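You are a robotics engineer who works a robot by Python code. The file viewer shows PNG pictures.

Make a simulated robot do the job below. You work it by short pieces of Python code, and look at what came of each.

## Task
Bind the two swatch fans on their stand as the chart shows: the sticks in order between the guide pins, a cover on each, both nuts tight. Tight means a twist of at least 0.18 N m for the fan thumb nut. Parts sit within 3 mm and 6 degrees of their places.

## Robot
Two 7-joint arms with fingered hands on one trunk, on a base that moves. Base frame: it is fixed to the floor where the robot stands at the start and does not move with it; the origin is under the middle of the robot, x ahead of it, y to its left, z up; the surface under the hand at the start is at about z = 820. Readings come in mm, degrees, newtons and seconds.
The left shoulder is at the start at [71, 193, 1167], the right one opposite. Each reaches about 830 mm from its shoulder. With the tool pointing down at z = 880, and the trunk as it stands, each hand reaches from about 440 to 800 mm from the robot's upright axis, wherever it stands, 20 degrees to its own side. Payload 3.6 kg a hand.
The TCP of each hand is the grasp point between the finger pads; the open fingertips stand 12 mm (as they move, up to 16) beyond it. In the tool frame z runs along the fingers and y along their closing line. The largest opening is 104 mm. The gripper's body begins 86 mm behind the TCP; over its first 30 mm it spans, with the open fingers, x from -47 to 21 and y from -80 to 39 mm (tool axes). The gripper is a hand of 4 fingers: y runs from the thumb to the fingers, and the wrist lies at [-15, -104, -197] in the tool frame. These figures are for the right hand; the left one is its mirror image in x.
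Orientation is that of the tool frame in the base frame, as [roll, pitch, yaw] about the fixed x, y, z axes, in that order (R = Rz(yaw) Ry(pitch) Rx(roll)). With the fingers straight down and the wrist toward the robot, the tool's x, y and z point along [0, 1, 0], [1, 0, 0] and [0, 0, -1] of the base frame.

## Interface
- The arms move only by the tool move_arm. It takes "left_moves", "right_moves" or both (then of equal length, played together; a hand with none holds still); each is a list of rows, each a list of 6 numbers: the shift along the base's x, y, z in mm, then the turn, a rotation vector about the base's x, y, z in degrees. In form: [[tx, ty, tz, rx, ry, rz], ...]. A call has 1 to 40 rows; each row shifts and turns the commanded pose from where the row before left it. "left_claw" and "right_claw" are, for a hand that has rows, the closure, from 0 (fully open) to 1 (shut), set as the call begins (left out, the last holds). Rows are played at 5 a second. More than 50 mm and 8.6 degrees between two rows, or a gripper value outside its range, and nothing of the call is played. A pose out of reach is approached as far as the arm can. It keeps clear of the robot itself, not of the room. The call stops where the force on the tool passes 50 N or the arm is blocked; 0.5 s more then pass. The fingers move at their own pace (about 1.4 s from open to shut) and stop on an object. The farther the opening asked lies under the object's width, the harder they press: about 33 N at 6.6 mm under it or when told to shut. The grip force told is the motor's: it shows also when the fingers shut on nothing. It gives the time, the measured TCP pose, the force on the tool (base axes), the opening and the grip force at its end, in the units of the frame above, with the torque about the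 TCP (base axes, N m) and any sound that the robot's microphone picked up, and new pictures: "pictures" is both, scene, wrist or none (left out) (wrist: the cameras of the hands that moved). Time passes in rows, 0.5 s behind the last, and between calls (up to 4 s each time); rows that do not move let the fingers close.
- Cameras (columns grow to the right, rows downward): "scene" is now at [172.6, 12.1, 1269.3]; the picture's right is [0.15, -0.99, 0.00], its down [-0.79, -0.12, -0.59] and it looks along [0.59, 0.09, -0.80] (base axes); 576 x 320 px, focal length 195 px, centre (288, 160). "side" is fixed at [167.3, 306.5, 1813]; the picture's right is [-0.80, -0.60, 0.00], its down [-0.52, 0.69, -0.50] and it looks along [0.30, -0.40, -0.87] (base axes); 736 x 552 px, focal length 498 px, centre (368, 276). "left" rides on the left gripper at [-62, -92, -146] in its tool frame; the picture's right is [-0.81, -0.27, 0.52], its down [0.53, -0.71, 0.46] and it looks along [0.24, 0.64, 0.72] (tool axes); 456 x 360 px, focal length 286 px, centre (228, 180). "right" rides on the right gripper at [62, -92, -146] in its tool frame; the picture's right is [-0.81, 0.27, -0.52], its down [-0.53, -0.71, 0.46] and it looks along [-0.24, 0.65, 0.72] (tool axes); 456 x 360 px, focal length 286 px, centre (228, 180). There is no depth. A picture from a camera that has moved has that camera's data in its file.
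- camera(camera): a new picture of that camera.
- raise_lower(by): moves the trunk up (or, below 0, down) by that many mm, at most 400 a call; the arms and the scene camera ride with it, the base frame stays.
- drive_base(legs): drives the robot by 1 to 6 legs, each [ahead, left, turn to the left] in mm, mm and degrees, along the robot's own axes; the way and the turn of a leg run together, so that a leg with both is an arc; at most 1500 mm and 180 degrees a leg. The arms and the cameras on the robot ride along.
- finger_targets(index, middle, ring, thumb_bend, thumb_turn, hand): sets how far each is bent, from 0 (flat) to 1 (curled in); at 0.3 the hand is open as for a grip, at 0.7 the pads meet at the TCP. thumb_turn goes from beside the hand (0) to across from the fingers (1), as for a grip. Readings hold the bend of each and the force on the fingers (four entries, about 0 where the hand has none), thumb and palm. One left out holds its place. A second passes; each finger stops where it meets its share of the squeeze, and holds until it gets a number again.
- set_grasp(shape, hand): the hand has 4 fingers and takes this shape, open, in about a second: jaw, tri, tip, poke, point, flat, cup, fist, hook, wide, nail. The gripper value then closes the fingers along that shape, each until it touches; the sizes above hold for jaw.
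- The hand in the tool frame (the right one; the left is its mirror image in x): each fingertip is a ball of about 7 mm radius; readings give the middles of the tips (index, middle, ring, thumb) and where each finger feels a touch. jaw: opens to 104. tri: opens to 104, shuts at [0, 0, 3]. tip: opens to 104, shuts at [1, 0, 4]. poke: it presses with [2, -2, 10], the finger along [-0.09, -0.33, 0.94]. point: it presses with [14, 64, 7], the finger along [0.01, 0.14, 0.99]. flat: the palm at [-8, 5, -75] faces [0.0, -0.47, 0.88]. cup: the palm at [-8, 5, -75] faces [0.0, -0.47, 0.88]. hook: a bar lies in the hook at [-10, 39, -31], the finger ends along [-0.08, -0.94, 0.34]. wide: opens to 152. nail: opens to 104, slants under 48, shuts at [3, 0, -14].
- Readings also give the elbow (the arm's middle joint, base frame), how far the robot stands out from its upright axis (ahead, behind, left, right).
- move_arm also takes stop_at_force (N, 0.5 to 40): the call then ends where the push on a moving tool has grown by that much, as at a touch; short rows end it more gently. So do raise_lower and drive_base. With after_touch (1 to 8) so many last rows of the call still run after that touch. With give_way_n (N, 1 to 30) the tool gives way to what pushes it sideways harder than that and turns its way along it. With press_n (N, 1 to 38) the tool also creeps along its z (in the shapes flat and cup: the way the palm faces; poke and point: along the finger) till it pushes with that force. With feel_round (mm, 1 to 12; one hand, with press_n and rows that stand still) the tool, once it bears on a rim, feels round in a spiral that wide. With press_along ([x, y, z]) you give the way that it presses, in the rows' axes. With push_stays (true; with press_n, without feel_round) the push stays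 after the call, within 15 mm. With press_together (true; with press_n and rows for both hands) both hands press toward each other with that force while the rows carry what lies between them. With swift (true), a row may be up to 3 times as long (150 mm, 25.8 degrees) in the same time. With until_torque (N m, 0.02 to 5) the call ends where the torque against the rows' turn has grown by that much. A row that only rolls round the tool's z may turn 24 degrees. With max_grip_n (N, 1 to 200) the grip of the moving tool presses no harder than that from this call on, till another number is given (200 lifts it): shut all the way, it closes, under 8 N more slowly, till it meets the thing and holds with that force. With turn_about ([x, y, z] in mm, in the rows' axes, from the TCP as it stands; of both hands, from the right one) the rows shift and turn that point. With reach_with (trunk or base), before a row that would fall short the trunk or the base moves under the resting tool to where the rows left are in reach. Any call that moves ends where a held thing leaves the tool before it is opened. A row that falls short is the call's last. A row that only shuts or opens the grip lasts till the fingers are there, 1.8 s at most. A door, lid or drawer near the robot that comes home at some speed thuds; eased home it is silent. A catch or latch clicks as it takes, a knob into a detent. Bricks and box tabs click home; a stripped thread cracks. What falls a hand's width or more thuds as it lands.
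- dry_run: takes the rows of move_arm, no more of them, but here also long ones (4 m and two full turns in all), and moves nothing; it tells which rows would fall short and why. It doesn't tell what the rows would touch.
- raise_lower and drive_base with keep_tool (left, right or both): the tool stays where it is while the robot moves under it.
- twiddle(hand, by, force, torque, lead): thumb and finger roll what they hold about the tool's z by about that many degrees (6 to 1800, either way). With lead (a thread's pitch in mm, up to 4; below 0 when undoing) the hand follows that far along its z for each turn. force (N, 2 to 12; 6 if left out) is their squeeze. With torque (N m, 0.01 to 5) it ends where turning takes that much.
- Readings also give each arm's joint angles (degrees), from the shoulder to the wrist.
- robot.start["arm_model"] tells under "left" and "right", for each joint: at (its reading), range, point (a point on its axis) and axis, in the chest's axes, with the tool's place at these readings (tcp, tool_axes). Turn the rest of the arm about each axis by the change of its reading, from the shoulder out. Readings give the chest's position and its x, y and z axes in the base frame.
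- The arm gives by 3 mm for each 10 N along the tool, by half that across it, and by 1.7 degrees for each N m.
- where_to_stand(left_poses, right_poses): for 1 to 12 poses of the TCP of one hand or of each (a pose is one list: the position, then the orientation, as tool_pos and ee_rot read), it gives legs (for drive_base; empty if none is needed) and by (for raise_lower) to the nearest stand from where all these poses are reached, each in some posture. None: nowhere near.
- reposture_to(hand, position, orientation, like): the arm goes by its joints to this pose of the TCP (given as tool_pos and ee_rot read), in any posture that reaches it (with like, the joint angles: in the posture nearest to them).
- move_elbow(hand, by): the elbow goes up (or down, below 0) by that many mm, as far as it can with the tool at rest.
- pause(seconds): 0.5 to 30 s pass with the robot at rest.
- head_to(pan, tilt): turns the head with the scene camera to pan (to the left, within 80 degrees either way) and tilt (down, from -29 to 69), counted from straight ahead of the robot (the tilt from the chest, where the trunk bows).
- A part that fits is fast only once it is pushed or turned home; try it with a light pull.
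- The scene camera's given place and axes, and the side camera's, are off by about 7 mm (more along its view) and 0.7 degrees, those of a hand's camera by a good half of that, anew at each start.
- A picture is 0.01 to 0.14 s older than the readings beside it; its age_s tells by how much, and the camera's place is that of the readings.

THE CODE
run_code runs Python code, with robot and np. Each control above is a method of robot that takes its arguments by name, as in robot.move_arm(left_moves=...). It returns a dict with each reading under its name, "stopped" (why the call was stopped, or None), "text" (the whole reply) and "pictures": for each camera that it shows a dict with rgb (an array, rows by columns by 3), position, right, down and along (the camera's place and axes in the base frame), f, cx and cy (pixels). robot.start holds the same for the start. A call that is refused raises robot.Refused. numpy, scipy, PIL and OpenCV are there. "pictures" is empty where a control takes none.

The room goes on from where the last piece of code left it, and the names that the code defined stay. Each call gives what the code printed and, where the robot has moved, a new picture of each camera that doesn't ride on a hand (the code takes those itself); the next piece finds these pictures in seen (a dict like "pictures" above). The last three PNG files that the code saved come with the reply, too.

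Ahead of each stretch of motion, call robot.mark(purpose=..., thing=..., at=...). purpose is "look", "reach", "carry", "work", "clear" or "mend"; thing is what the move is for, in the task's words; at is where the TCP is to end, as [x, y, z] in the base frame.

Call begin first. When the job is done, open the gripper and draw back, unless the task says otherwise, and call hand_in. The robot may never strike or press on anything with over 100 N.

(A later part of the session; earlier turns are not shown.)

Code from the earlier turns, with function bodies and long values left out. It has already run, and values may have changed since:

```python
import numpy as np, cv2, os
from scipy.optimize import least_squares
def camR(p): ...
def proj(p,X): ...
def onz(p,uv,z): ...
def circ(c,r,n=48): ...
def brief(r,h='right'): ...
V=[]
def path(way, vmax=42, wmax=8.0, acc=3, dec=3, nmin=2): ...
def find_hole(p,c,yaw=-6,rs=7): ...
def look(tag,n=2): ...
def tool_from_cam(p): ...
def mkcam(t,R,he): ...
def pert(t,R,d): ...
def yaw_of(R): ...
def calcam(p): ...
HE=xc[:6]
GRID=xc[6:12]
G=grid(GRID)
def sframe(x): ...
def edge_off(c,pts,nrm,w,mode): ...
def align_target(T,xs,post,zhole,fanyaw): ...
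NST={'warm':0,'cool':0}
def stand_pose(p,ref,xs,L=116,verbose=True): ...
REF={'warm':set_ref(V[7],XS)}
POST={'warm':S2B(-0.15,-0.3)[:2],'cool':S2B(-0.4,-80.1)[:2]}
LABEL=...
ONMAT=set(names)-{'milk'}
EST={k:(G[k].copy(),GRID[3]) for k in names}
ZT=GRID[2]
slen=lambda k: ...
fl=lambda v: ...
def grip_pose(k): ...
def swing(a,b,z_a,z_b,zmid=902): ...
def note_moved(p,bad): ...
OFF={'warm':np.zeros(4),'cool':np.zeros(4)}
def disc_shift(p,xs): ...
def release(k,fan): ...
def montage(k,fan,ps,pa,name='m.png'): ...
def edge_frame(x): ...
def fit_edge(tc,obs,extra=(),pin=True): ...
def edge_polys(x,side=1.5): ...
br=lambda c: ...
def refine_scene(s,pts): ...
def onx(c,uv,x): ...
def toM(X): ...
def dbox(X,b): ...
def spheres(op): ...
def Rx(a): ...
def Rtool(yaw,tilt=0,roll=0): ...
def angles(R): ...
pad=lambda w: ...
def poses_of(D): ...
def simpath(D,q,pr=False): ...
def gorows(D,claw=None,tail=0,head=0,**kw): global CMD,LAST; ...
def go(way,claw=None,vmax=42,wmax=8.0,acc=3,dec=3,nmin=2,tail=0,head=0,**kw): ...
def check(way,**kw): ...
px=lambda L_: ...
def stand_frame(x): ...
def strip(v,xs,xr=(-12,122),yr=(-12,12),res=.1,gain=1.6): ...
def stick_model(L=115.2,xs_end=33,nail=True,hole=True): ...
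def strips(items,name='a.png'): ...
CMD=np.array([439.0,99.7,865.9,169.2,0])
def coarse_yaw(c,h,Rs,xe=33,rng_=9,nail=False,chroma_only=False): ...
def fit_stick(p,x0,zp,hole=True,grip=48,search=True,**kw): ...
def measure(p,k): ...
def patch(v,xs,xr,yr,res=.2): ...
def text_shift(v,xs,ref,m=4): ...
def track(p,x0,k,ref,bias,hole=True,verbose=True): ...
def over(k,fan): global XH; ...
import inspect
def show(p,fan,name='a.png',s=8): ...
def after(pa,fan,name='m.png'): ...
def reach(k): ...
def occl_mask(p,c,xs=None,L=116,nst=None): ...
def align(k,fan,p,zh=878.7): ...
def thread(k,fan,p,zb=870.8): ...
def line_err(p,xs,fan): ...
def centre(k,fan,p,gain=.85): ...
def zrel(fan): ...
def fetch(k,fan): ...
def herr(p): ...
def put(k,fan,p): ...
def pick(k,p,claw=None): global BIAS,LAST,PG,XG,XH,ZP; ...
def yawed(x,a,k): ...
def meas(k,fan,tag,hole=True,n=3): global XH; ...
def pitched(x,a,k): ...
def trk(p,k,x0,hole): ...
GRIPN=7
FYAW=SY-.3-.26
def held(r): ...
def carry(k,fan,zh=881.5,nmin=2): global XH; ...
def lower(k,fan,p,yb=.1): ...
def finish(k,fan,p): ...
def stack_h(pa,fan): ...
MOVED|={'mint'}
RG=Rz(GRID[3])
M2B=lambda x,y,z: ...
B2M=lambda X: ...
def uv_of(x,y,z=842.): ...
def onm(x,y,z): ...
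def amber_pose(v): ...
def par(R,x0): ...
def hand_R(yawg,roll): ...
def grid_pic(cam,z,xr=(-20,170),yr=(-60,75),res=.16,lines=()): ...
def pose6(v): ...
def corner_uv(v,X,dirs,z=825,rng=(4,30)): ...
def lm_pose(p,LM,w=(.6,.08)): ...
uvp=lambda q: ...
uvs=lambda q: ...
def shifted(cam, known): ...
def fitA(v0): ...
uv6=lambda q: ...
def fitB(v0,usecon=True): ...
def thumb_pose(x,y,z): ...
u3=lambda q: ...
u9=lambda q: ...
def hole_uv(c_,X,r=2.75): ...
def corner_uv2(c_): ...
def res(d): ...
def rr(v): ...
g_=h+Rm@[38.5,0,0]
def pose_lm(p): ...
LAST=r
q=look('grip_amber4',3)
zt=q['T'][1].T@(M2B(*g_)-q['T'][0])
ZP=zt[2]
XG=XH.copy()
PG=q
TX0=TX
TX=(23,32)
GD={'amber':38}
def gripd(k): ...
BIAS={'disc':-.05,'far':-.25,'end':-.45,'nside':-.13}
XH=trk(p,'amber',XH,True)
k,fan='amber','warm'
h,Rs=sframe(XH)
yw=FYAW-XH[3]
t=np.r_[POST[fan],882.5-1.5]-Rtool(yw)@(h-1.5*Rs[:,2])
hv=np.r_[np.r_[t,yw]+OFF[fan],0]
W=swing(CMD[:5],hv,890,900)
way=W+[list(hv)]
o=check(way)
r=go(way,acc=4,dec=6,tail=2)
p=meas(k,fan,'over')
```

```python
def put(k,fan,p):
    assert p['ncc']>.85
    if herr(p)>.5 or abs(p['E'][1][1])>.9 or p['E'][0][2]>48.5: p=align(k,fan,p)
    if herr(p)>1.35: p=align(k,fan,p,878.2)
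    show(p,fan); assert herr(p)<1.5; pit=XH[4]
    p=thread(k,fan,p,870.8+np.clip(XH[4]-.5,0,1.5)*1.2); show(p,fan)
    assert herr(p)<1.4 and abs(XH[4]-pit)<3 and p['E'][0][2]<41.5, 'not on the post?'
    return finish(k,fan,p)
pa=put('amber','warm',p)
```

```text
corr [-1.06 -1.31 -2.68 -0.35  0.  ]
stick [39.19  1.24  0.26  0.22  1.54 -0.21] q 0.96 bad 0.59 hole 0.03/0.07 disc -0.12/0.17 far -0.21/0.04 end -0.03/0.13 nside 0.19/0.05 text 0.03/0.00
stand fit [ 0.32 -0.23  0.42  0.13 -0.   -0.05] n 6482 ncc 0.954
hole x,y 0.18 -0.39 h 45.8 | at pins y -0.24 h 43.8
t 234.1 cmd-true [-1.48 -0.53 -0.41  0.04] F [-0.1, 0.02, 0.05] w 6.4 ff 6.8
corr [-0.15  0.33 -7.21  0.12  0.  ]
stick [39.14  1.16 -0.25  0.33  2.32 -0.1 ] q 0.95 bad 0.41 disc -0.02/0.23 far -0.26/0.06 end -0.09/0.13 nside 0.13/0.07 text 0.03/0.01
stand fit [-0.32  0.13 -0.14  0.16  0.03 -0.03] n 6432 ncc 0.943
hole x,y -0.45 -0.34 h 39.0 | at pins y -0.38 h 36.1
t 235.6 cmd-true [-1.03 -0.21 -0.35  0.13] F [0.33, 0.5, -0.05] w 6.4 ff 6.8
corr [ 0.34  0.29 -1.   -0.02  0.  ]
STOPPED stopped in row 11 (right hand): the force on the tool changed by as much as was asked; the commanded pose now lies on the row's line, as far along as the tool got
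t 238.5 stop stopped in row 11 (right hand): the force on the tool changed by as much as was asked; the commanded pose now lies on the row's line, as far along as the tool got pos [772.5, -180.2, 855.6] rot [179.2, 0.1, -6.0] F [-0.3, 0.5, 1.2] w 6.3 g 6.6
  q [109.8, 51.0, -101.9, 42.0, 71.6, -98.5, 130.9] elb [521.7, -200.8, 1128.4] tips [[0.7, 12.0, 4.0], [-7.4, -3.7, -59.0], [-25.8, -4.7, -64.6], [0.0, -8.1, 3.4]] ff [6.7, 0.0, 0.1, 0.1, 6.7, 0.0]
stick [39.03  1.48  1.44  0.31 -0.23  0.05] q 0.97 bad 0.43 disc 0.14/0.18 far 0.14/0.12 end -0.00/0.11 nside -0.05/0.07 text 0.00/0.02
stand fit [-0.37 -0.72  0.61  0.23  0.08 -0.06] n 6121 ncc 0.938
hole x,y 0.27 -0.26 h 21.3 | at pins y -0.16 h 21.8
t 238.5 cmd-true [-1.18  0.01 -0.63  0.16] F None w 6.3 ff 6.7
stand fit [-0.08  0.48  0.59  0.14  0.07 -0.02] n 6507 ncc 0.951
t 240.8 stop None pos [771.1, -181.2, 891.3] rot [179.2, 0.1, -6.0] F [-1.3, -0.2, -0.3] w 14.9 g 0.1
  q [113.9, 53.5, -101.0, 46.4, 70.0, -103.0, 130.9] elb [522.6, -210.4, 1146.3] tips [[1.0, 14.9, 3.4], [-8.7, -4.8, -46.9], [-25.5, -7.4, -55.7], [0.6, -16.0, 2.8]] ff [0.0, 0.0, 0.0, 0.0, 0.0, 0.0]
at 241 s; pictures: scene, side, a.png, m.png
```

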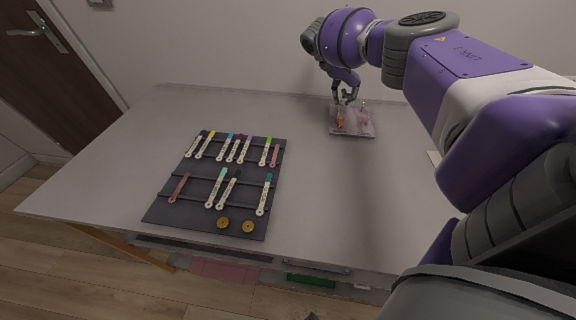

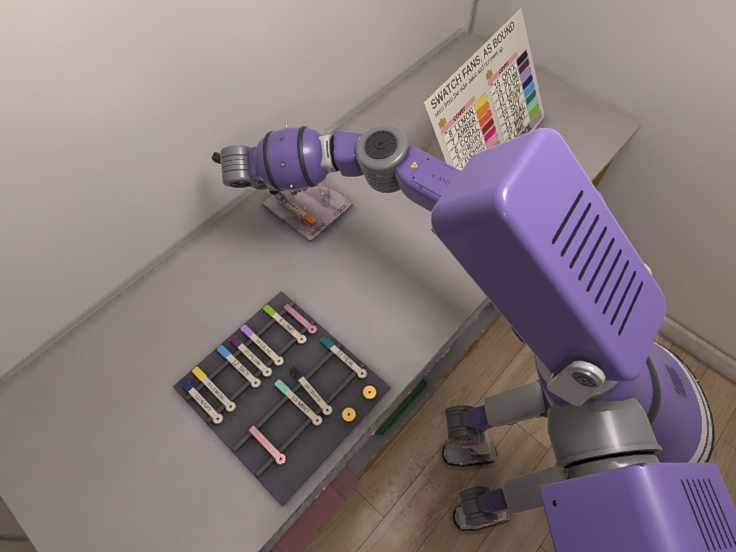

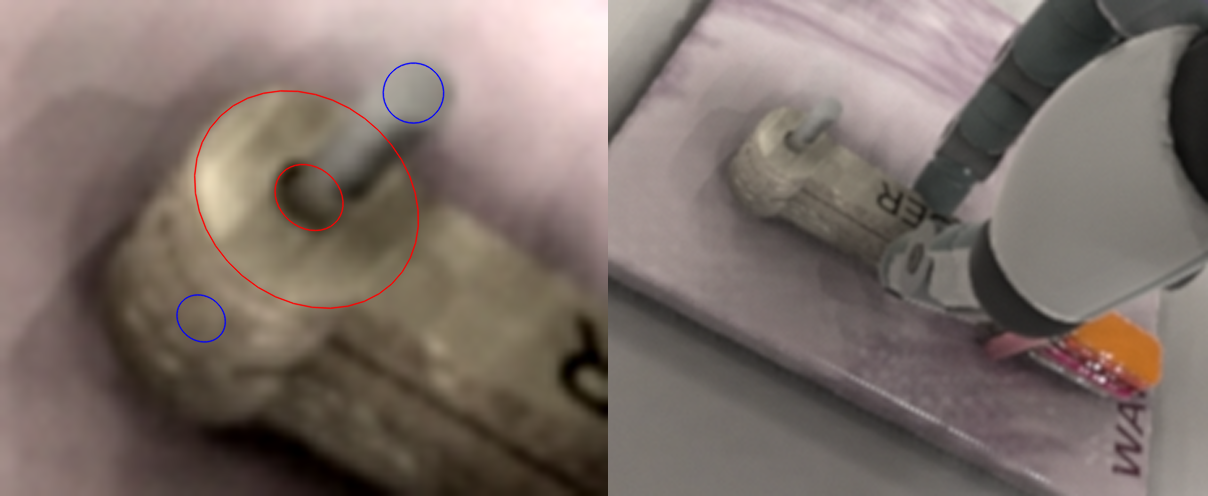

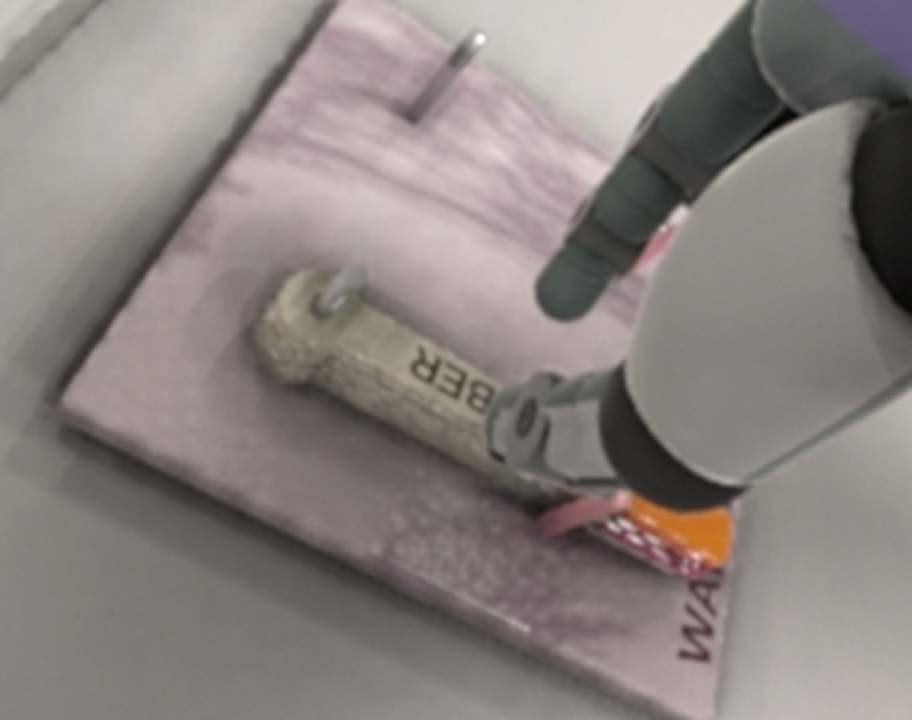

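```python
TX=TX0; SP=3.3
def zrel(fan): return max(844.8,832+SP*NST[fan]+4.5+1.7)
EDG={'left':(np.stack([np.arange(-54,230,6.),0*np.arange(-54,230,6.)+150.5,0*np.arange(-54,230,6.)+825.25],1),np.array([0,1.,0])),
     'near':(np.stack([0*np.arange(-170,146,6.)-60.2,np.arange(-170,146,6.),0*np.arange(-170,146,6.)+825.25],1),np.array([-1.,0,0]))}
def edge_obs(p,c,m):
    out={}
    for nm,(P,n) in EDG.items():
        if nm=='left': P=P[~(((P[:,0]>0)&(P[:,0]<26))|((P[:,0]>66)&(P[:,0]<94))|(P[:,0]>136))]
        else:
            if B2M(c['position'])[0]<-50: continue
        X=np.array([M2B(*q_) for q_ in P]); d=(X-c['position'])@camR(c)[:,2]; X=X[(d>60)&(np.linalg.norm(X-c['position'],axis=1)<400)]
        if len(X)<4: continue
        u=proj(c,X); ok=(u[:,0]>6)&(u[:,0]<450)&(u[:,1]>6)&(u[:,1]<354); X,u=X[ok],u[ok]
        if len(X)<4: continue
        X=X[m[u[:,1].astype(int),u[:,0].astype(int)]==0]
        if len(X)<4: continue
        N=np.tile(RG@n,(len(X),1)); e,mx=edge_off(c,X,N,5,'mag'); ok=np.abs(e-np.median(e))<.9
        if ok.sum()>=4: out[nm]=(X[ok],np.atleast_2d(proj(c,X[ok]+N[ok]*e[ok,None])),RG@n,e[ok])
    return out
for i,v in enumerate(V):
    if 'cal' in v and v['tag'].split('_')[0] in('hover','at','grip') and i>12 and i<98:
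        eo=edge_obs(v,v['cal'],occl_mask(v,v['cal'])); zr=(v['r']['right_tool_pos'][2]+tool_from_cam(v)[0][2])/2
        print(i,v['tag'],{k_:(len(o[3]),round(float(np.mean(o[3])),2),round(float(np.std(o[3])),2)) for k_,o in eo.items()},'zfit-zread %.2f zfit-zcmd %.2f'%(v['T'][0][2]-zr,v['T'][0][2]-v['cmd'][2]))
```

```text
13 hover_nude {'left': (9, -0.15, 0.13), 'near': (42, 0.01, 0.08)} zfit-zread -0.67 zfit-zcmd 0.43
14 hover_nude2 {'left': (9, -0.18, 0.17), 'near': (42, 0.02, 0.08)} zfit-zread -0.67 zfit-zcmd 0.43
15 hover_nude3 {'left': (9, -0.08, 0.12), 'near': (43, -0.02, 0.07)} zfit-zread -0.69 zfit-zcmd 0.69
16 grip_nude {'left': (8, 0.14, 0.14), 'near': (42, -0.11, 0.08)} zfit-zread -0.49 zfit-zcmd 0.09
33 hover_nude4 {'left': (8, -0.47, 0.17), 'near': (44, -0.06, 0.05)} zfit-zread 0.80 zfit-zcmd 1.20
34 grip_nude {'left': (9, -0.09, 0.27), 'near': (44, -0.01, 0.06)} zfit-zread -0.27 zfit-zcmd 2.32
36 at_nude {'left': (16, -0.34, 0.35), 'near': (46, -0.08, 0.07)} zfit-zread 0.10 zfit-zcmd 0.25
37 at_nude {'left': (16, -0.31, 0.36), 'near': (45, -0.02, 0.07)} zfit-zread 0.46 zfit-zcmd 0.79
38 grip_nude {'left': (16, -0.39, 0.36), 'near': (45, -0.02, 0.07)} zfit-zread 0.02 zfit-zcmd 0.47
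47 hover_blush {'left': (12, -0.42, 0.07), 'near': (11, 0.0, 0.05)} zfit-zread 0.04 zfit-zcmd -1.49
48 at_blush {'left': (11, -0.16, 0.12), 'near': (10, 0.03, 0.04)} zfit-zread -0.03 zfit-zcmd -1.04
49 grip_blush {'left': (11, -0.15, 0.1), 'near': (10, 0.01, 0.03)} zfit-zread 0.11 zfit-zcmd -0.69
57 hover_fuchsia {'left': (15, -0.03, 0.23), 'near': (22, 0.06, 0.04)} zfit-zread 0.12 zfit-zcmd -0.84
58 at_fuchsia {'left': (14, 0.03, 0.18), 'near': (22, 0.14, 0.05)} zfit-zread -0.44 zfit-zcmd 1.09
59 at_fuchsia {'left': (14, 0.29, 0.19), 'near': (21, 0.09, 0.04)} zfit-zread -0.12 zfit-zcmd 0.99
60 grip_fuchsia {'left': (14, 0.2, 0.21), 'near': (21, 0.16, 0.06)} zfit-zread -0.44 zfit-zcmd 0.77
69 hover_cherry {'left': (12, 1.02, 0.21)} zfit-zread -0.59 zfit-zcmd -0.77
70 at_cherry {'left': (7, 0.11, 0.14)} zfit-zread -0.37 zfit-zcmd -0.29
71 grip_cherry {'left': (7, 0.33, 0.17)} zfit-zread -0.39 zfit-zcmd -0.11
85 hover_coral {'left': (18, 0.02, 0.3)} zfit-zread -1.72 zfit-zcmd 0.45
86 at_coral {'left': (14, 0.22, 0.21)} zfit-zread -0.21 zfit-zcmd 0.64
87 grip_coral {'left': (14, 0.12, 0.2)} zfit-zread -0.41 zfit-zcmd 0.55
94 hover_amber {'left': (16, -0.11, 0.14), 'near': (27, 0.09, 0.08)} zfit-zread 0.34 zfit-zcmd 2.39
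95 at_amber {'left': (15, -0.06, 0.22), 'near': (26, -0.53, 0.04)} zfit-zread -0.80 zfit-zcmd 0.83
96 at_amber {'left': (15, -0.05, 0.21), 'near': (26, -0.57, 0.05)} zfit-zread -1.62 zfit-zcmd -0.26
97 grip_amber {'left': (15, -0.22, 0.18), 'near': (26, -0.64, 0.05)} zfit-zread -1.39 zfit-zcmd 0.27
at 241 s; pictures: none, as the robot has not moved
```

```python
def mat_pose(p,skip=(),near=None):
    c=calcam(p); t0,R0=p['T']; m=occl_mask(p,c); obs={}; chk={}
    for k in ONMAT-set(skip):
        X=EST[k][0] if k in MOVED else G[k]
        if (X-c['position'])@camR(c)[:,2]<60 or np.linalg.norm(X-c['position'])>310: continue
        uv=np.atleast_2d(proj(c,circ(X,11,12)))
        if uv.min()<2 or uv[:,0].max()>453 or uv[:,1].max()>357: continue
        if m[uv[:,1].astype(int),uv[:,0].astype(int)].any(): continue
        co,ro,eo,ci,ri,ei=find_hole(c,X,rs=4)
        if abs(ro-9.4)<.5 and eo<.2:
            adj=near is not None and np.linalg.norm(X-EST[near][0])<45
            (chk if adj or k in MOVED else obs)[k]=proj(c,co)
    eo=edge_obs(p,c,m)
    def res(d):
        cc=mkcam(*pert(t0,R0,d),HE); out=[(proj(cc,G[k])-uv)/.2 for k,uv in obs.items()]
        for nm,(X,u,n,e) in eo.items():
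            Q=np.array([onz(cc,q_,825.25) for q_ in u[::2]]); out.append(((Q-X[::2])@n)/((.35 if nm=='left' else .12)*np.sqrt(len(Q)/1.5)))
        return np.r_[np.concatenate(out) if out else [],(d[:3]-[-.1,-.6,-.25])/[.6,.6,.5],d[3:]/.08]
    s=least_squares(res,np.zeros(6),loss='soft_l1'); p['T']=pert(t0,R0,s.x); p['cal']=dict(p,**mkcam(*p['T'],HE))
    bad={k:(onz(p['cal'],uv,ZT)-G[k])[:2].round(1).tolist() for k,uv in {**obs,**chk}.items() if np.linalg.norm(onz(p['cal'],uv,ZT)-(EST[k][0] if k in MOVED else G[k]))>.6}
    print('mat fit',s.x,'n',len(obs),list(eo),'off:',bad); return bad
def note_moved(p,bad):
    for k,d in bad.items():
        EST[k]=(G[k]+np.r_[d,0],EST[k][1] if k in MOVED else GRID[3]); MOVED.add(k)
sv=(set(MOVED),dict(EST)); MOVED.discard('mint'); EST['amber']=(G['amber'],GRID[3])
for i in (94,95,96,97):
    v=dict(V[i]); mat_pose(v,['amber'],'amber'); print('  z',v['T'][0][2],'was',V[i]['T'][0][2])
MOVED.clear(); MOVED.update(sv[0]); EST.update(sv[1])
EST['mint']=(M2B(-.3,-.3,ZT),GRID[3]+.3); EST['onyx']=(M2B(-.9,-27.4,ZT),GRID[3]-6.0)
def pick(k,p,claw=None,dy=.6):
    global LAST,XH,ZP,BIAS,XG,PG
    t,R=p['T']; tt,yw=grip_pose(k); tgt=CMD+np.r_[tt-t+[0,dy,-.4],((yw-yaw_of(R))+180)%360-180,0]; print('corr',(tgt-CMD))
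    assert np.abs((tgt-CMD)[:2]).max()<12
    r=go([[tgt[0],tgt[1],tgt[2]+12.5,tgt[3],0],tgt],claw=claw,vmax=6,wmax=4,acc=2,dec=3,tail=1,stop_at_force=3)
    if r['stopped']: raise RuntimeError(r['stopped'])
    for it in range(2):
        q=look('at_'+k,2); note_moved(q,mat_pose(q,[k],k)); t,R=q['T']; e=tt-t; print('pinch error',e)
        if -.5<e[2]<1.0: break
        assert abs(e[2])<3.5
        r=go([CMD+[0,0,e[2]-.15,0,0]],nmin=1,acc=1,dec=1,tail=1)
    r=robot.move_arm(right_moves=[[0]*6],right_claw=1.0,max_grip_n=GRIPN); LAST=r
    print('t',r['t'],'grip w',r['right_width'],'ff',r['right_finger forces'],'touch',r.get('right_touch'),'F',r.get('right_mean force'))
    ONMAT.discard(k)
    q=look('grip_'+k,2); note_moved(q,mat_pose(q,[k],k)); t,R=q['T']; ZP=t[2]-ZT
    XH=fit_stick(q,[gripd(k)+.7,-1,ZP,0,0,0],ZP,L=slen(k),nail=not k.startswith('cover'),sp=.01,grip=gripd(k)); XG=XH.copy(); PG=q
    BIAS={'disc':-.05,'far':-.25}
    if 'end' in q['res']: BIAS.update(end=np.clip(q['res']['end'],-.25,.3)-.3,nside=q['res']['nside']-.15)
    zr=(r['right_tool_pos'][2]+tool_from_cam(q)[0][2])/2-ZT; print('ZP %.2f by readings %.2f'%(ZP,zr))
    assert held(r) and -.2<ZP<2.05 and zr<2.7 and abs(q['res']['hole'])<.12
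    return q
def finish(k,fan,p):
    for it in range(3):
        if -.5<p['E'][1][1]<.65: break
        p=centre(k,fan,p); show(p,fan)
    assert abs(p['E'][1][1])<.7
    p=lower(k,fan,p); show(p,fan)
    assert held(LAST) and p['E'][1][2]<SP*NST[fan]+9 and p['E'][1][2]<30.8 and abs(p['E'][1][1])<1.7 and herr(p)<2, 'not down'
    pa=release(k,fan); brief(LAST); after(pa,fan); return pa
OPEN=.835; OFF['warm']=np.array([-.7,.2,-.8,.2]); print(ONMAT,MOVED,NST)
```

```text
mat fit [-0.26 -0.56  0.04  0.    0.01 -0.03] n 1 ['left', 'near'] off: {}
  z 865.3041243484023 was 865.5388939790334
mat fit [ 0.36 -0.67  0.28  0.01  0.01 -0.01] n 1 ['left', 'near'] off: {'mint': [-0.2, -1.0]}
  z 840.0345424530353 was 838.9942811490486
mat fit [ 0.41 -1.1  -0.31 -0.01 -0.01 -0.  ] n 1 ['left', 'near'] off: {'mint': [-0.2, -1.1]}
  z 841.2931991993447 was 840.0614790231816
mat fit [-0.75 -0.64  0.09  0.    0.01  0.  ] n 1 ['left', 'near'] off: {'mint': [-0.1, -1.3]}
  z 843.149255960165 was 841.6839032478638
{'onyx', 'mint', 'cover2', 'lilac', 'plum', 'cover1', 'lemon', 'lime', 'sky', 'teal', 'navy'} {'nude', 'onyx', 'mint', 'sky', 'amber', 'lime'} {'warm': 7, 'cool': 0}
at 241 s; pictures: none, as the robot has not moved
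```

```python
def fetch(k,fan,dy=.5):
    p=reach(k); q=pick(k,p,dy=dy); print('XG',XG)
    p=carry(k,fan); show(p,fan); return p
p=fetch('lemon','warm',dy=0.1)
```

```text
t 246.5 stop None pos [598.3, 252.4, 862.4] rot [179.3, 0.0, 174.1] F [0.3, 0.0, 0.0] w 14.9 g 0.1
  q [113.4, 36.4, -102.3, 71.3, 97.3, -36.9, -9.9] elb [516.0, -119.4, 1134.8] tips [[1.0, 14.9, 3.4], [-8.7, -4.8, -46.9], [-25.5, -7.4, -55.7], [0.6, -16.0, 2.8]] ff [0.0, 0.0, 0.0, 0.1, 0.1, 0.0]
mat fit [-0.81  0.02 -0.05  0.01  0.    0.  ] n 1 ['left'] off: {}
lemon hole off [0.2  0.05] r 9.31 e 0.10 dyaw -0.20
corr [ -0.19   0.44 -21.58  -0.05   0.  ]
mat fit [-0.09 -0.48 -0.17  0.   -0.    0.  ] n 0 ['left'] off: {}
pinch error [-0.64  0.65  0.08]
t 249.1 grip w 6.3 ff [7.6, 0.0, 0.0, 0.0, 7.6, 0.1] touch [[0.9, 6.1, 3.5], None, None, [-0.3, -6.2, 3.7]] F [0.21, -0.08, 0.1]
mat fit [-0.09 -0.53 -0.2   0.   -0.    0.  ] n 0 ['left'] off: {}
stick [49.01 -1.76  0.82  1.27  0.    0.16] hole -0.02/0.03 disc 0.13/0.04 far 0.07/0.05 end -0.16/0.08 nside 0.06/0.07
ZP 0.81 by readings 1.03
XG [49.01 -1.76  0.82  1.27  0.    0.16]
t 255.1 stop None pos [762.7, -180.8, 881.5] rot [179.4, 0.0, -6.3] F [-0.5, 0.6, -0.1] w 5.4 g 7.0
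  q [112.3, 54.7, -101.0, 49.6, 70.8, -102.3, 133.7] elb [518.8, -220.6, 1145.0] tips [[1.2, 10.0, 4.2], [-8.0, -2.7, -58.7], [-25.2, -4.1, -63.8], [2.3, -12.0, 2.6]] ff [7.3, 0.0, 0.0, 0.1, 7.2, 0.0]
stick [49.47 -0.71  0.87 -0.22 -0.06 -0.11] q 0.96 bad 0.44 hole 0.04/0.06 disc -0.07/0.16 far -0.06/0.09 end 0.02/0.05 nside -0.11/0.08 text -0.01/0.00
stand fit [-0.13  0.2   0.33  0.15  0.06 -0.02] n 6740 ncc 0.957
hole x,y 1.76 0.80 h 47.4 | at pins y 1.97 h 47.6
t 255.1 cmd-true [-2.15 -1.01 -0.29 -0.03] F [0.08, 0.23, -0.19] w 5.4 ff 7.3
at 255 s; pictures: scene, side, a.png
```

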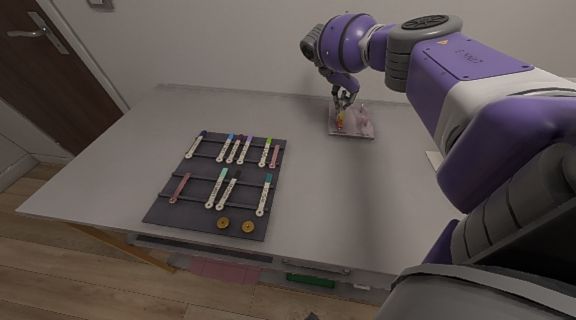

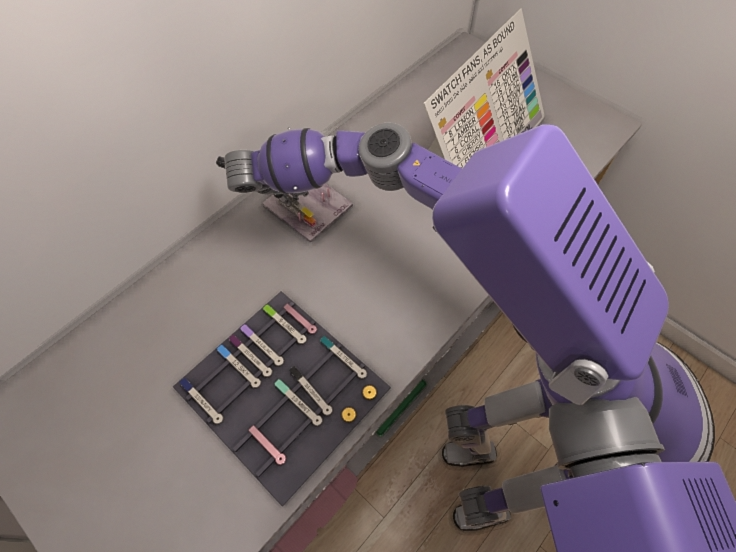

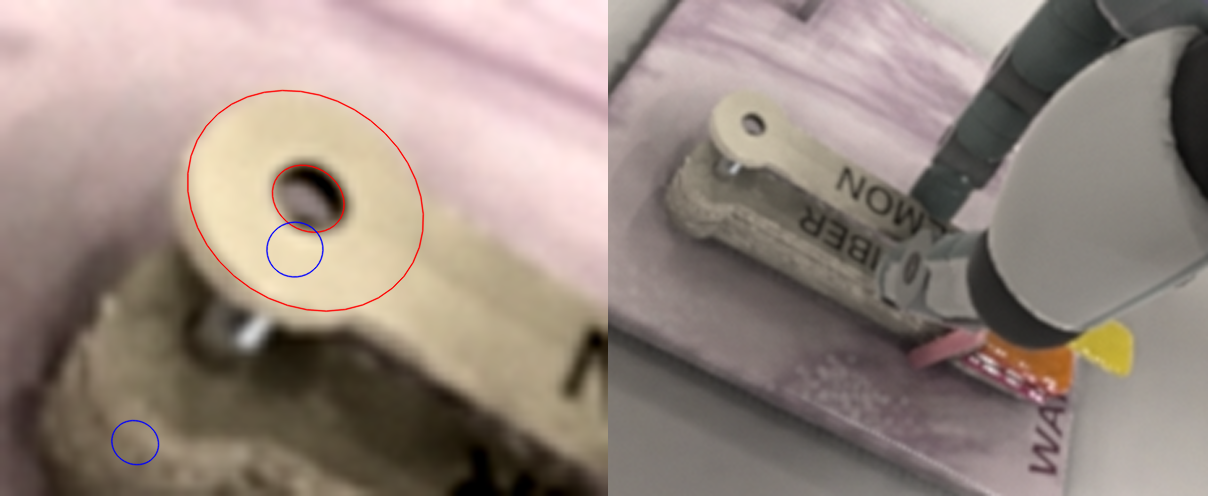

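```python
def release(k,fan):
    global CMD
    robot.mark(purpose='clear',thing=LABEL[k],at=fl([CMD[0],CMD[1],892]))
    e=LAST['right_ee_rot']; ro=(e[0]%360)-180; x,y,yw=CMD[0],CMD[1],CMD[3]
    if abs(ro)>.35: CMD=np.r_[CMD[:5],ro+.1]
    r=go([[x,y,892,yw,0]],claw=OPEN,head=1,vmax=16,acc=2,dec=2); NST[fan]+=1
    p=look('after_'+k,2); calcam(p); stand_pose(p,REF[fan],None); return p
pa=put('lemon','warm',p)
```

```text
corr [-1.9  -1.37 -2.16  0.87  0.  ]
stick [49.47 -0.69  0.89 -0.23 -0.09 -0.1 ] q 0.97 bad 0.41 hole 0.04/0.06 disc -0.05/0.14 far -0.10/0.09 end 0.02/0.05 nside -0.14/0.08 text -0.01/0.00
stand fit [0.51 0.04 0.39 0.16 0.05 0.06] n 6844 ncc 0.958
hole x,y -0.85 -1.06 h 45.9 | at pins y -0.61 h 46.2
t 256.2 cmd-true [-1.22 -0.34 -1.03  0.29] F [0.22, 0.0, 0.02] w 5.4 ff 7.3
corr [ 0.93  0.68 -1.23  0.33  0.  ]
stick [49.48 -0.72  0.89 -0.19 -0.09 -0.08] q 0.97 bad 0.35 hole 0.02/0.04 disc -0.04/0.13 far -0.11/0.10 end 0.01/0.07 nside -0.09/0.08 text -0.01/0.00
stand fit [ 0.83 -0.72  0.44  0.17 -0.02 -0.02] n 6773 ncc 0.954
hole x,y 0.71 0.74 h 44.8 | at pins y 0.48 h 45.0
t 257.1 cmd-true [-1.98 -0.84 -1.07  0.14] F [-0.36, -0.35, 0.01] w 5.4 ff 7.3
corr [-0.77 -0.5  -7.45 -0.19  0.  ]
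stick [49.45 -1.11  0.25  0.28  0.66  0.01] q 0.97 bad 0.27 disc 0.05/0.14 far 0.04/0.10 end -0.07/0.05 nside 0.01/0.07 text 0.01/0.01
stand fit [0.81 0.13 0.33 0.17 0.03 0.01] n 6769 ncc 0.948
hole x,y -0.39 -0.54 h 37.0 | at pins y -1.40 h 36.3
t 258.6 cmd-true [-1.51  0.19 -0.2  -0.03] F [-0.08, 0.2, -0.17] w 5.4 ff 7.2
corr [ 0.41  0.89 -2.   -0.54  0.  ]
stick [49.5  -0.89  0.69 -0.01  0.13 -0.  ] q 0.97 bad 0.28 disc 0.02/0.17 far 0.04/0.14 end 0.07/0.07 nside 0.03/0.10 text 0.00/0.00
stand fit [-0.24  0.75  0.48  0.19  0.06 -0.06] n 6738 ncc 0.943
hole x,y 0.05 0.04 h 34.5 | at pins y 0.19 h 34.6
t 259.5 cmd-true [-1.61 -0.07 -0.18 -0.11] F [0.28, -0.08, 0.39] w 5.4 ff 7.3
corr [-0.04 -0.02 -1.    0.08  0.  ]
t 261.2 stop None pos [760.8, -181.3, 860.6] rot [179.3, 0.2, -5.8] F [-0.8, 0.6, 0.7] w 5.3 g 6.8
  q [109.4, 54.1, -100.4, 48.8, 70.7, -100.0, 134.2] elb [518.2, -217.3, 1131.4] tips [[1.2, 10.0, 4.2], [-8.0, -2.7, -58.7], [-25.2, -4.1, -63.8], [2.3, -12.0, 2.6]] ff [7.3, 0.0, 0.0, 0.0, 7.0, 0.0]
stick [49.43 -0.8   0.72 -0.01  0.11  0.05] q 0.98 bad 0.32 disc -0.03/0.22 far 0.22/0.15 end -0.00/0.05 nside 0.02/0.17 text -0.00/0.00
stand fit [ 0.87  0.1   0.49  0.24  0.06 -0.05] n 6643 ncc 0.942
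hole x,y 0.39 0.66 h 26.3 | at pins y 0.87 h 26.3
t 261.2 cmd-true [-1.91 -0.64 -0.41  0.01] F None w 5.3 ff 7.3
stand fit [-0.54 -0.6   0.46  0.07  0.04  0.03] n 6876 ncc 0.958
t 263.4 stop None pos [761.3, -181.1, 891.7] rot [179.9, 0.1, -5.7] F [0.3, -0.5, 1.0] w 14.0 g 0.0
  q [116.6, 56.6, -104.8, 53.1, 72.7, -103.0, 134.2] elb [518.5, -229.7, 1150.6] tips [[-0.2, 15.3, 4.1], [-8.4, -3.8, -47.6], [-24.9, -7.0, -56.7], [-0.3, -15.8, 3.8]] ff [0.0, 0.0, 0.0, 0.0, 0.0, 0.0]
at 263 s; pictures: scene, side, a.png, m.png
```

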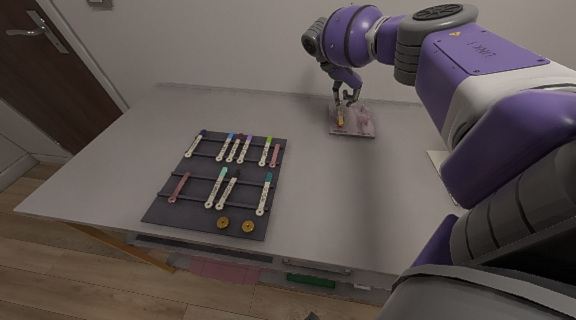

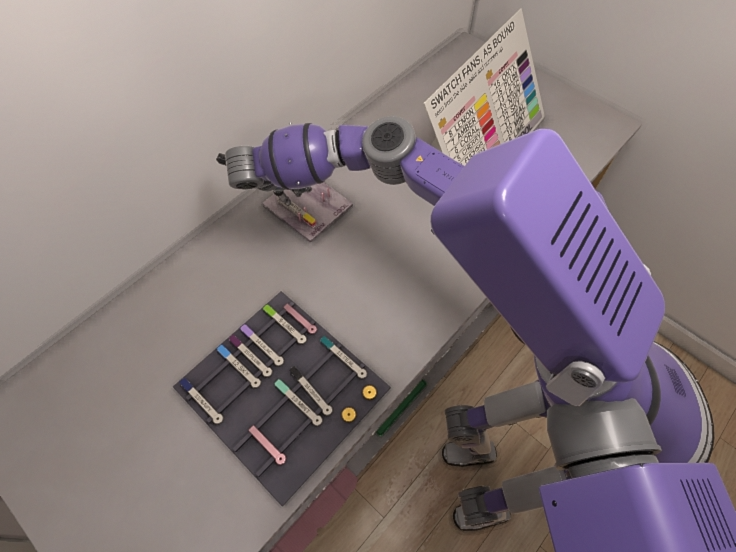

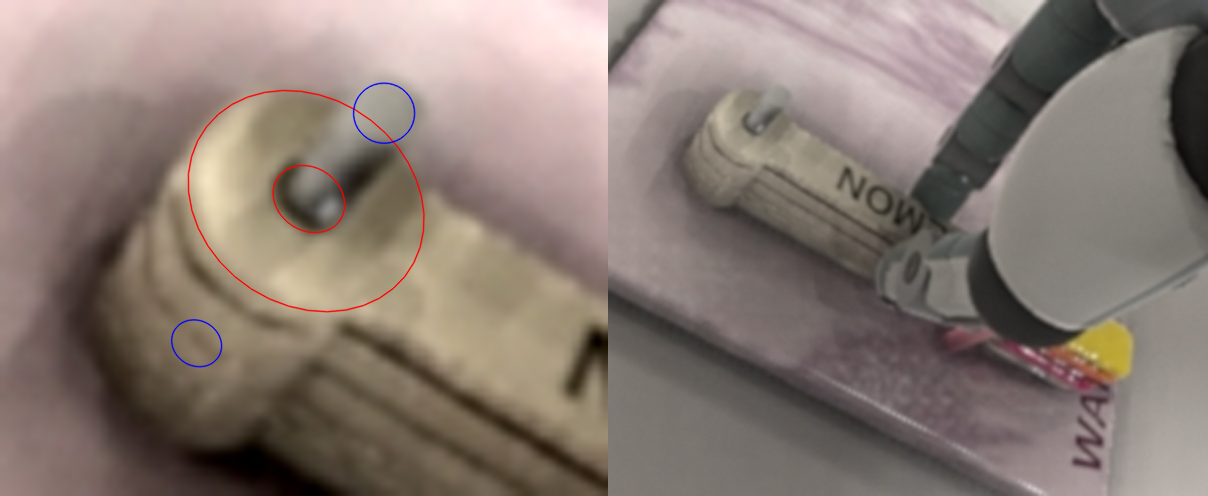

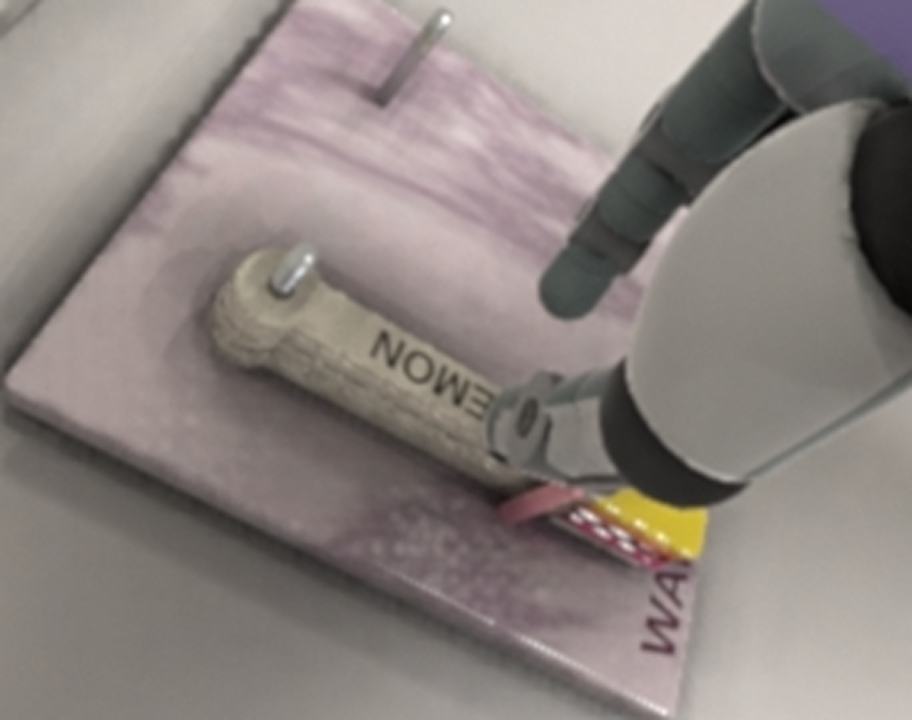

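```python
_at=align_target
def aim(p,fan,zh,g=(.72,.85)):
    d=_at(p['T'],XH,POST[fan],zh,FYAW)-CMD
    for i in (0,1): d[i]=np.sign(d[i])*max(abs(d[i])*g[i],abs(d[i])-.7)
    return CMD+d
def align(k,fan,p,zh=878.7):
    tgt=aim(p,fan,zh); print('corr',tgt-CMD); assert np.abs(tgt-CMD).max()<8
    r=go([tgt],vmax=2.5,wmax=2,acc=2,dec=2,tail=2); assert not r['stopped']
    return meas(k,fan,'align')
def thread(k,fan,p,zb=870.8):
    t,R=p['T']; zh=(t+R@sframe(XH)[0])[2]
    a=aim(p,fan,zh-1.0); b=aim(p,fan,zb); print('corr',b-CMD); assert np.abs(a-CMD).max()<2.5
    n=int(np.ceil((a[2]-b[2])/2.0)); Z=np.r_[a[2],a[2]-1,np.linspace(a[2]-1,b[2],n)[1:]]
    r=gorows(np.array([pad(CMD)]+[pad([a[0],a[1]+.03*(a[2]-z),z,a[3],0]) for z in Z]),tail=2); assert not r['stopped']
    return meas(k,fan,'on',hole=False)
def centre(k,fan,p):
    t,R=p['T']; zh=(t+R@sframe(XH)[0])[2]; dz=np.clip(p['E'][1][2]-34.3,0,2.0)
    a=aim(p,fan,zh-dz,(.65,.8)); d=a-CMD; d[3]*=.85; print('corr',d); assert np.abs(d).max()<3.5
    r=go([CMD+d],vmax=2.5,wmax=2,acc=2,dec=2,tail=2); assert not r['stopped']
    return meas(k,fan,'on',hole=False)
OFF['warm']=np.array([-1.5,-.5,-.5,.05]); print(LABEL)
p=reach('cover1'); q=pick('cover1',p,dy=.2); print(XG); strips([(PG,XG)])
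```

```text
{'milk': 'stick 1 MILK', 'nude': 'stick 2 NUDE', 'blush': 'stick 3 BLUSH', 'fuchsia': 'stick 4 FUCHSIA', 'cherry': 'stick 5 CHERRY', 'coral': 'stick 6 CORAL', 'amber': 'stick 7 AMBER', 'lemon': 'stick 8 LEMON', 'lime': 'stick 9 LIME', 'mint': 'stick 10 MINT', 'teal': 'stick 11 TEAL', 'sky': 'stick 12 SKY', 'navy': 'stick 13 NAVY', 'lilac': 'stick 14 LILAC', 'plum': 'stick 15 PLUM', 'onyx': 'stick 16 ONYX', 'cover1': 'cover', 'cover2': 'cover'}
t 269.0 stop None pos [444.5, 267.6, 862.5] rot [179.9, 0.2, 174.0] F [-1.3, -0.3, 0.4] w 14.0 g 0.0
  q [121.3, 32.5, -113.5, 99.8, 62.3, -36.8, 42.7] elb [512.6, -97.1, 1167.5] tips [[-0.2, 15.3, 4.1], [-8.4, -3.8, -47.6], [-24.9, -7.0, -56.7], [-0.3, -15.8, 3.8]] ff [0.0, 0.0, 0.1, 0.1, 0.0, 0.0]
mat fit [ 0.65 -0.79 -0.41 -0.   -0.02  0.02] n 0 ['left', 'near'] off: {}
cover1 hole off [ 0.21 -0.02] r 9.30 e 0.09 dyaw -0.45
corr [  0.     2.51 -21.78   0.09   0.  ]
mat fit [ 0.31  0.14  0.08  0.01 -0.    0.  ] n 0 ['left', 'near'] off: {}
pinch error [-0.37 -1.27  0.2 ]
t 271.6 grip w 6.2 ff [7.4, 0.1, 0.0, 0.0, 7.4, 0.0] touch [[1.4, 6.4, 3.6], None, None, [0.1, -5.8, 2.6]] F [0.04, 0.12, 0.16]
mat fit [ 0.09  0.15  0.11  0.01  0.   -0.  ] n 0 ['left', 'near'] off: {}
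stick [41.01 -2.    1.3   3.59  0.    0.16] hole -0.07/0.12 disc 0.14/0.08 far -0.00/0.05
ZP 1.30 by readings 1.15
[41.01 -2.    1.3   3.59  0.    0.16]
at 272 s; pictures: scene, side, a.png
```

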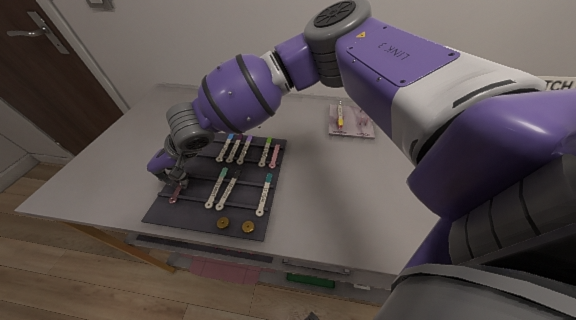

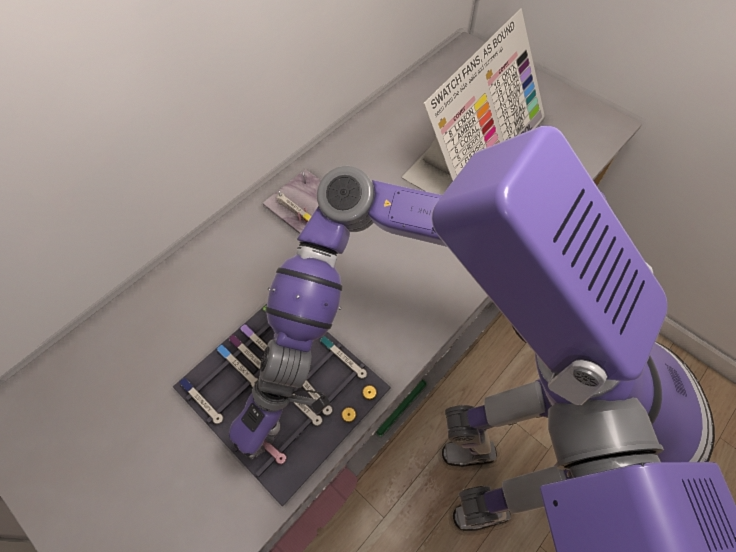

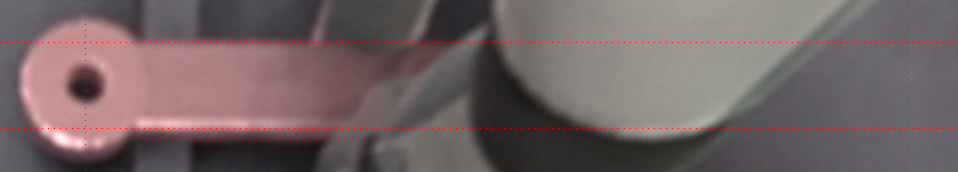

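```python
def carry(k,fan,zh=881.5):
    global XH
    XH=yawed(XG,-.7*XG[3]-.55,k); XH[0]+=.45
    h,Rs=sframe(XH); yw=FYAW-XH[3]; t=np.r_[POST[fan],zh-1.5]-Rtool(yw)@(h-1.5*Rs[:,2]); hv=np.r_[np.r_[t,yw]+OFF[fan],0]
    up=[CMD[0],CMD[1],CMD[2]+17,CMD[3],0]
    way=[up]+swing(up,hv,888,900)+[list(hv)]; check(way)
    robot.mark(purpose='carry',thing=LABEL[k],at=fl([t[0],t[1],zrel(fan)]))
    D=path([pad(up)]+[pad(w) for w in way[1:]],42,8.0,3,6,2); c0=np.array(pad(CMD))
    D=np.vstack([c0,c0+[0,0,2.5,0,0,0],c0+[0,0,8,0,0,0],D])
    r=gorows(D,tail=2); brief(r)
    if r['stopped']: raise RuntimeError(r['stopped'])
    assert held(r)
    return meas(k,fan,'over')
p=carry('cover1','warm'); show(p,'warm')
```

```text
t 278.2 stop None pos [768.7, -181.0, 882.9] rot [179.9, 0.0, -6.0] F [-0.1, -0.3, 0.0] w 5.5 g 7.4
  q [116.3, 54.3, -107.1, 48.4, 74.6, -100.6, 132.7] elb [521.4, -213.5, 1144.2] tips [[0.8, 10.3, 3.9], [-8.6, -1.1, -59.0], [-25.8, -4.0, -64.8], [0.8, -11.6, 3.7]] ff [7.0, 0.0, 0.1, 0.1, 7.0, 0.0]
stick [41.46  0.95  1.3  -0.57 -0.   -0.1 ] q 1.00 bad 0.30 hole 0.04/0.08 disc -0.05/0.08 far 0.00/0.05
stand fit [-0.24  0.1   0.24  0.15  0.03 -0.07] n 6563 ncc 0.956
hole x,y -1.11 -0.74 h 47.7 | at pins y 0.59 h 47.8
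t 278.2 cmd-true [-0.48 -0.58 -0.26 -0.06] F [-0.28, -0.24, -0.26] w 5.5 ff 7.0
at 278 s; pictures: scene, side, a.png
```

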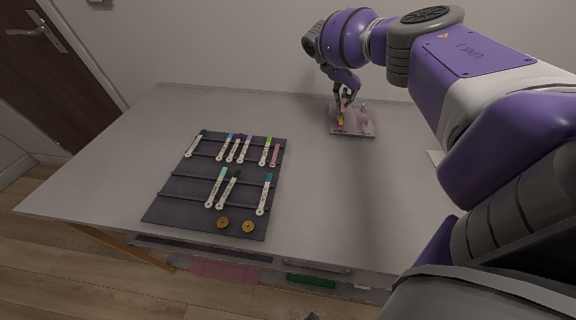

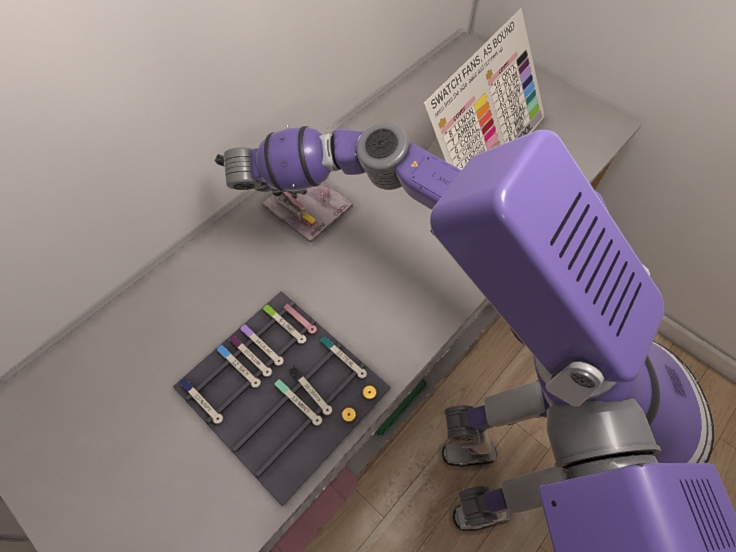

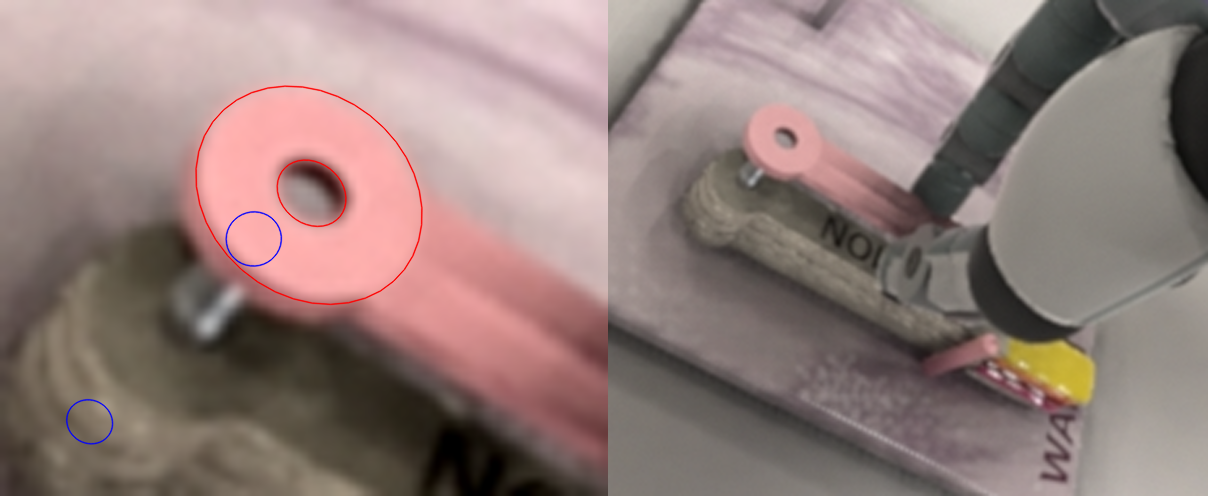

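```python
k,fan='cover1','warm'
p=align(k,fan,p); print(p['xs'])
if herr(p)>1.35: p=align(k,fan,p,878.2)
assert herr(p)<1.4
p=thread(k,fan,p); show(p,fan)
```

```text
corr [ 0.79 -0.07 -2.51  0.99  0.  ]
stick [41.46  0.92  1.3  -0.39 -0.   -0.09] q 1.00 bad 0.27 hole 0.03/0.08 disc -0.05/0.07 far 0.01/0.07
stand fit [-0.11  0.23  1.14  0.13  0.03  0.03] n 6503 ncc 0.956
hole x,y 0.28 -0.22 h 45.3 | at pins y -0.24 h 45.4
t 279.3 cmd-true [-1.05 -0.42 -0.35  0.11] F [0.15, -0.34, -0.11] w 5.5 ff 7.0
[41.46  0.92  1.3  -0.39 -0.   -0.09]
corr [-0.18  0.22 -8.   -0.01  0.  ]
stick [41.06 -0.03  1.3   0.96 -0.    0.  ] q 1.00 bad 0.04 disc 0.01/0.03 far 0.00/0.05
stand fit [ 0.31 -0.25  0.77  0.15  0.05  0.03] n 6449 ncc 0.950
hole x,y 0.44 0.68 h 36.8 | at pins y -1.10 h 36.9
t 280.8 cmd-true [-1.8   0.08  0.11  0.13] F [0.28, -0.49, -0.11] w 5.4 ff 7.0
at 281 s; pictures: scene, side, a.png
```

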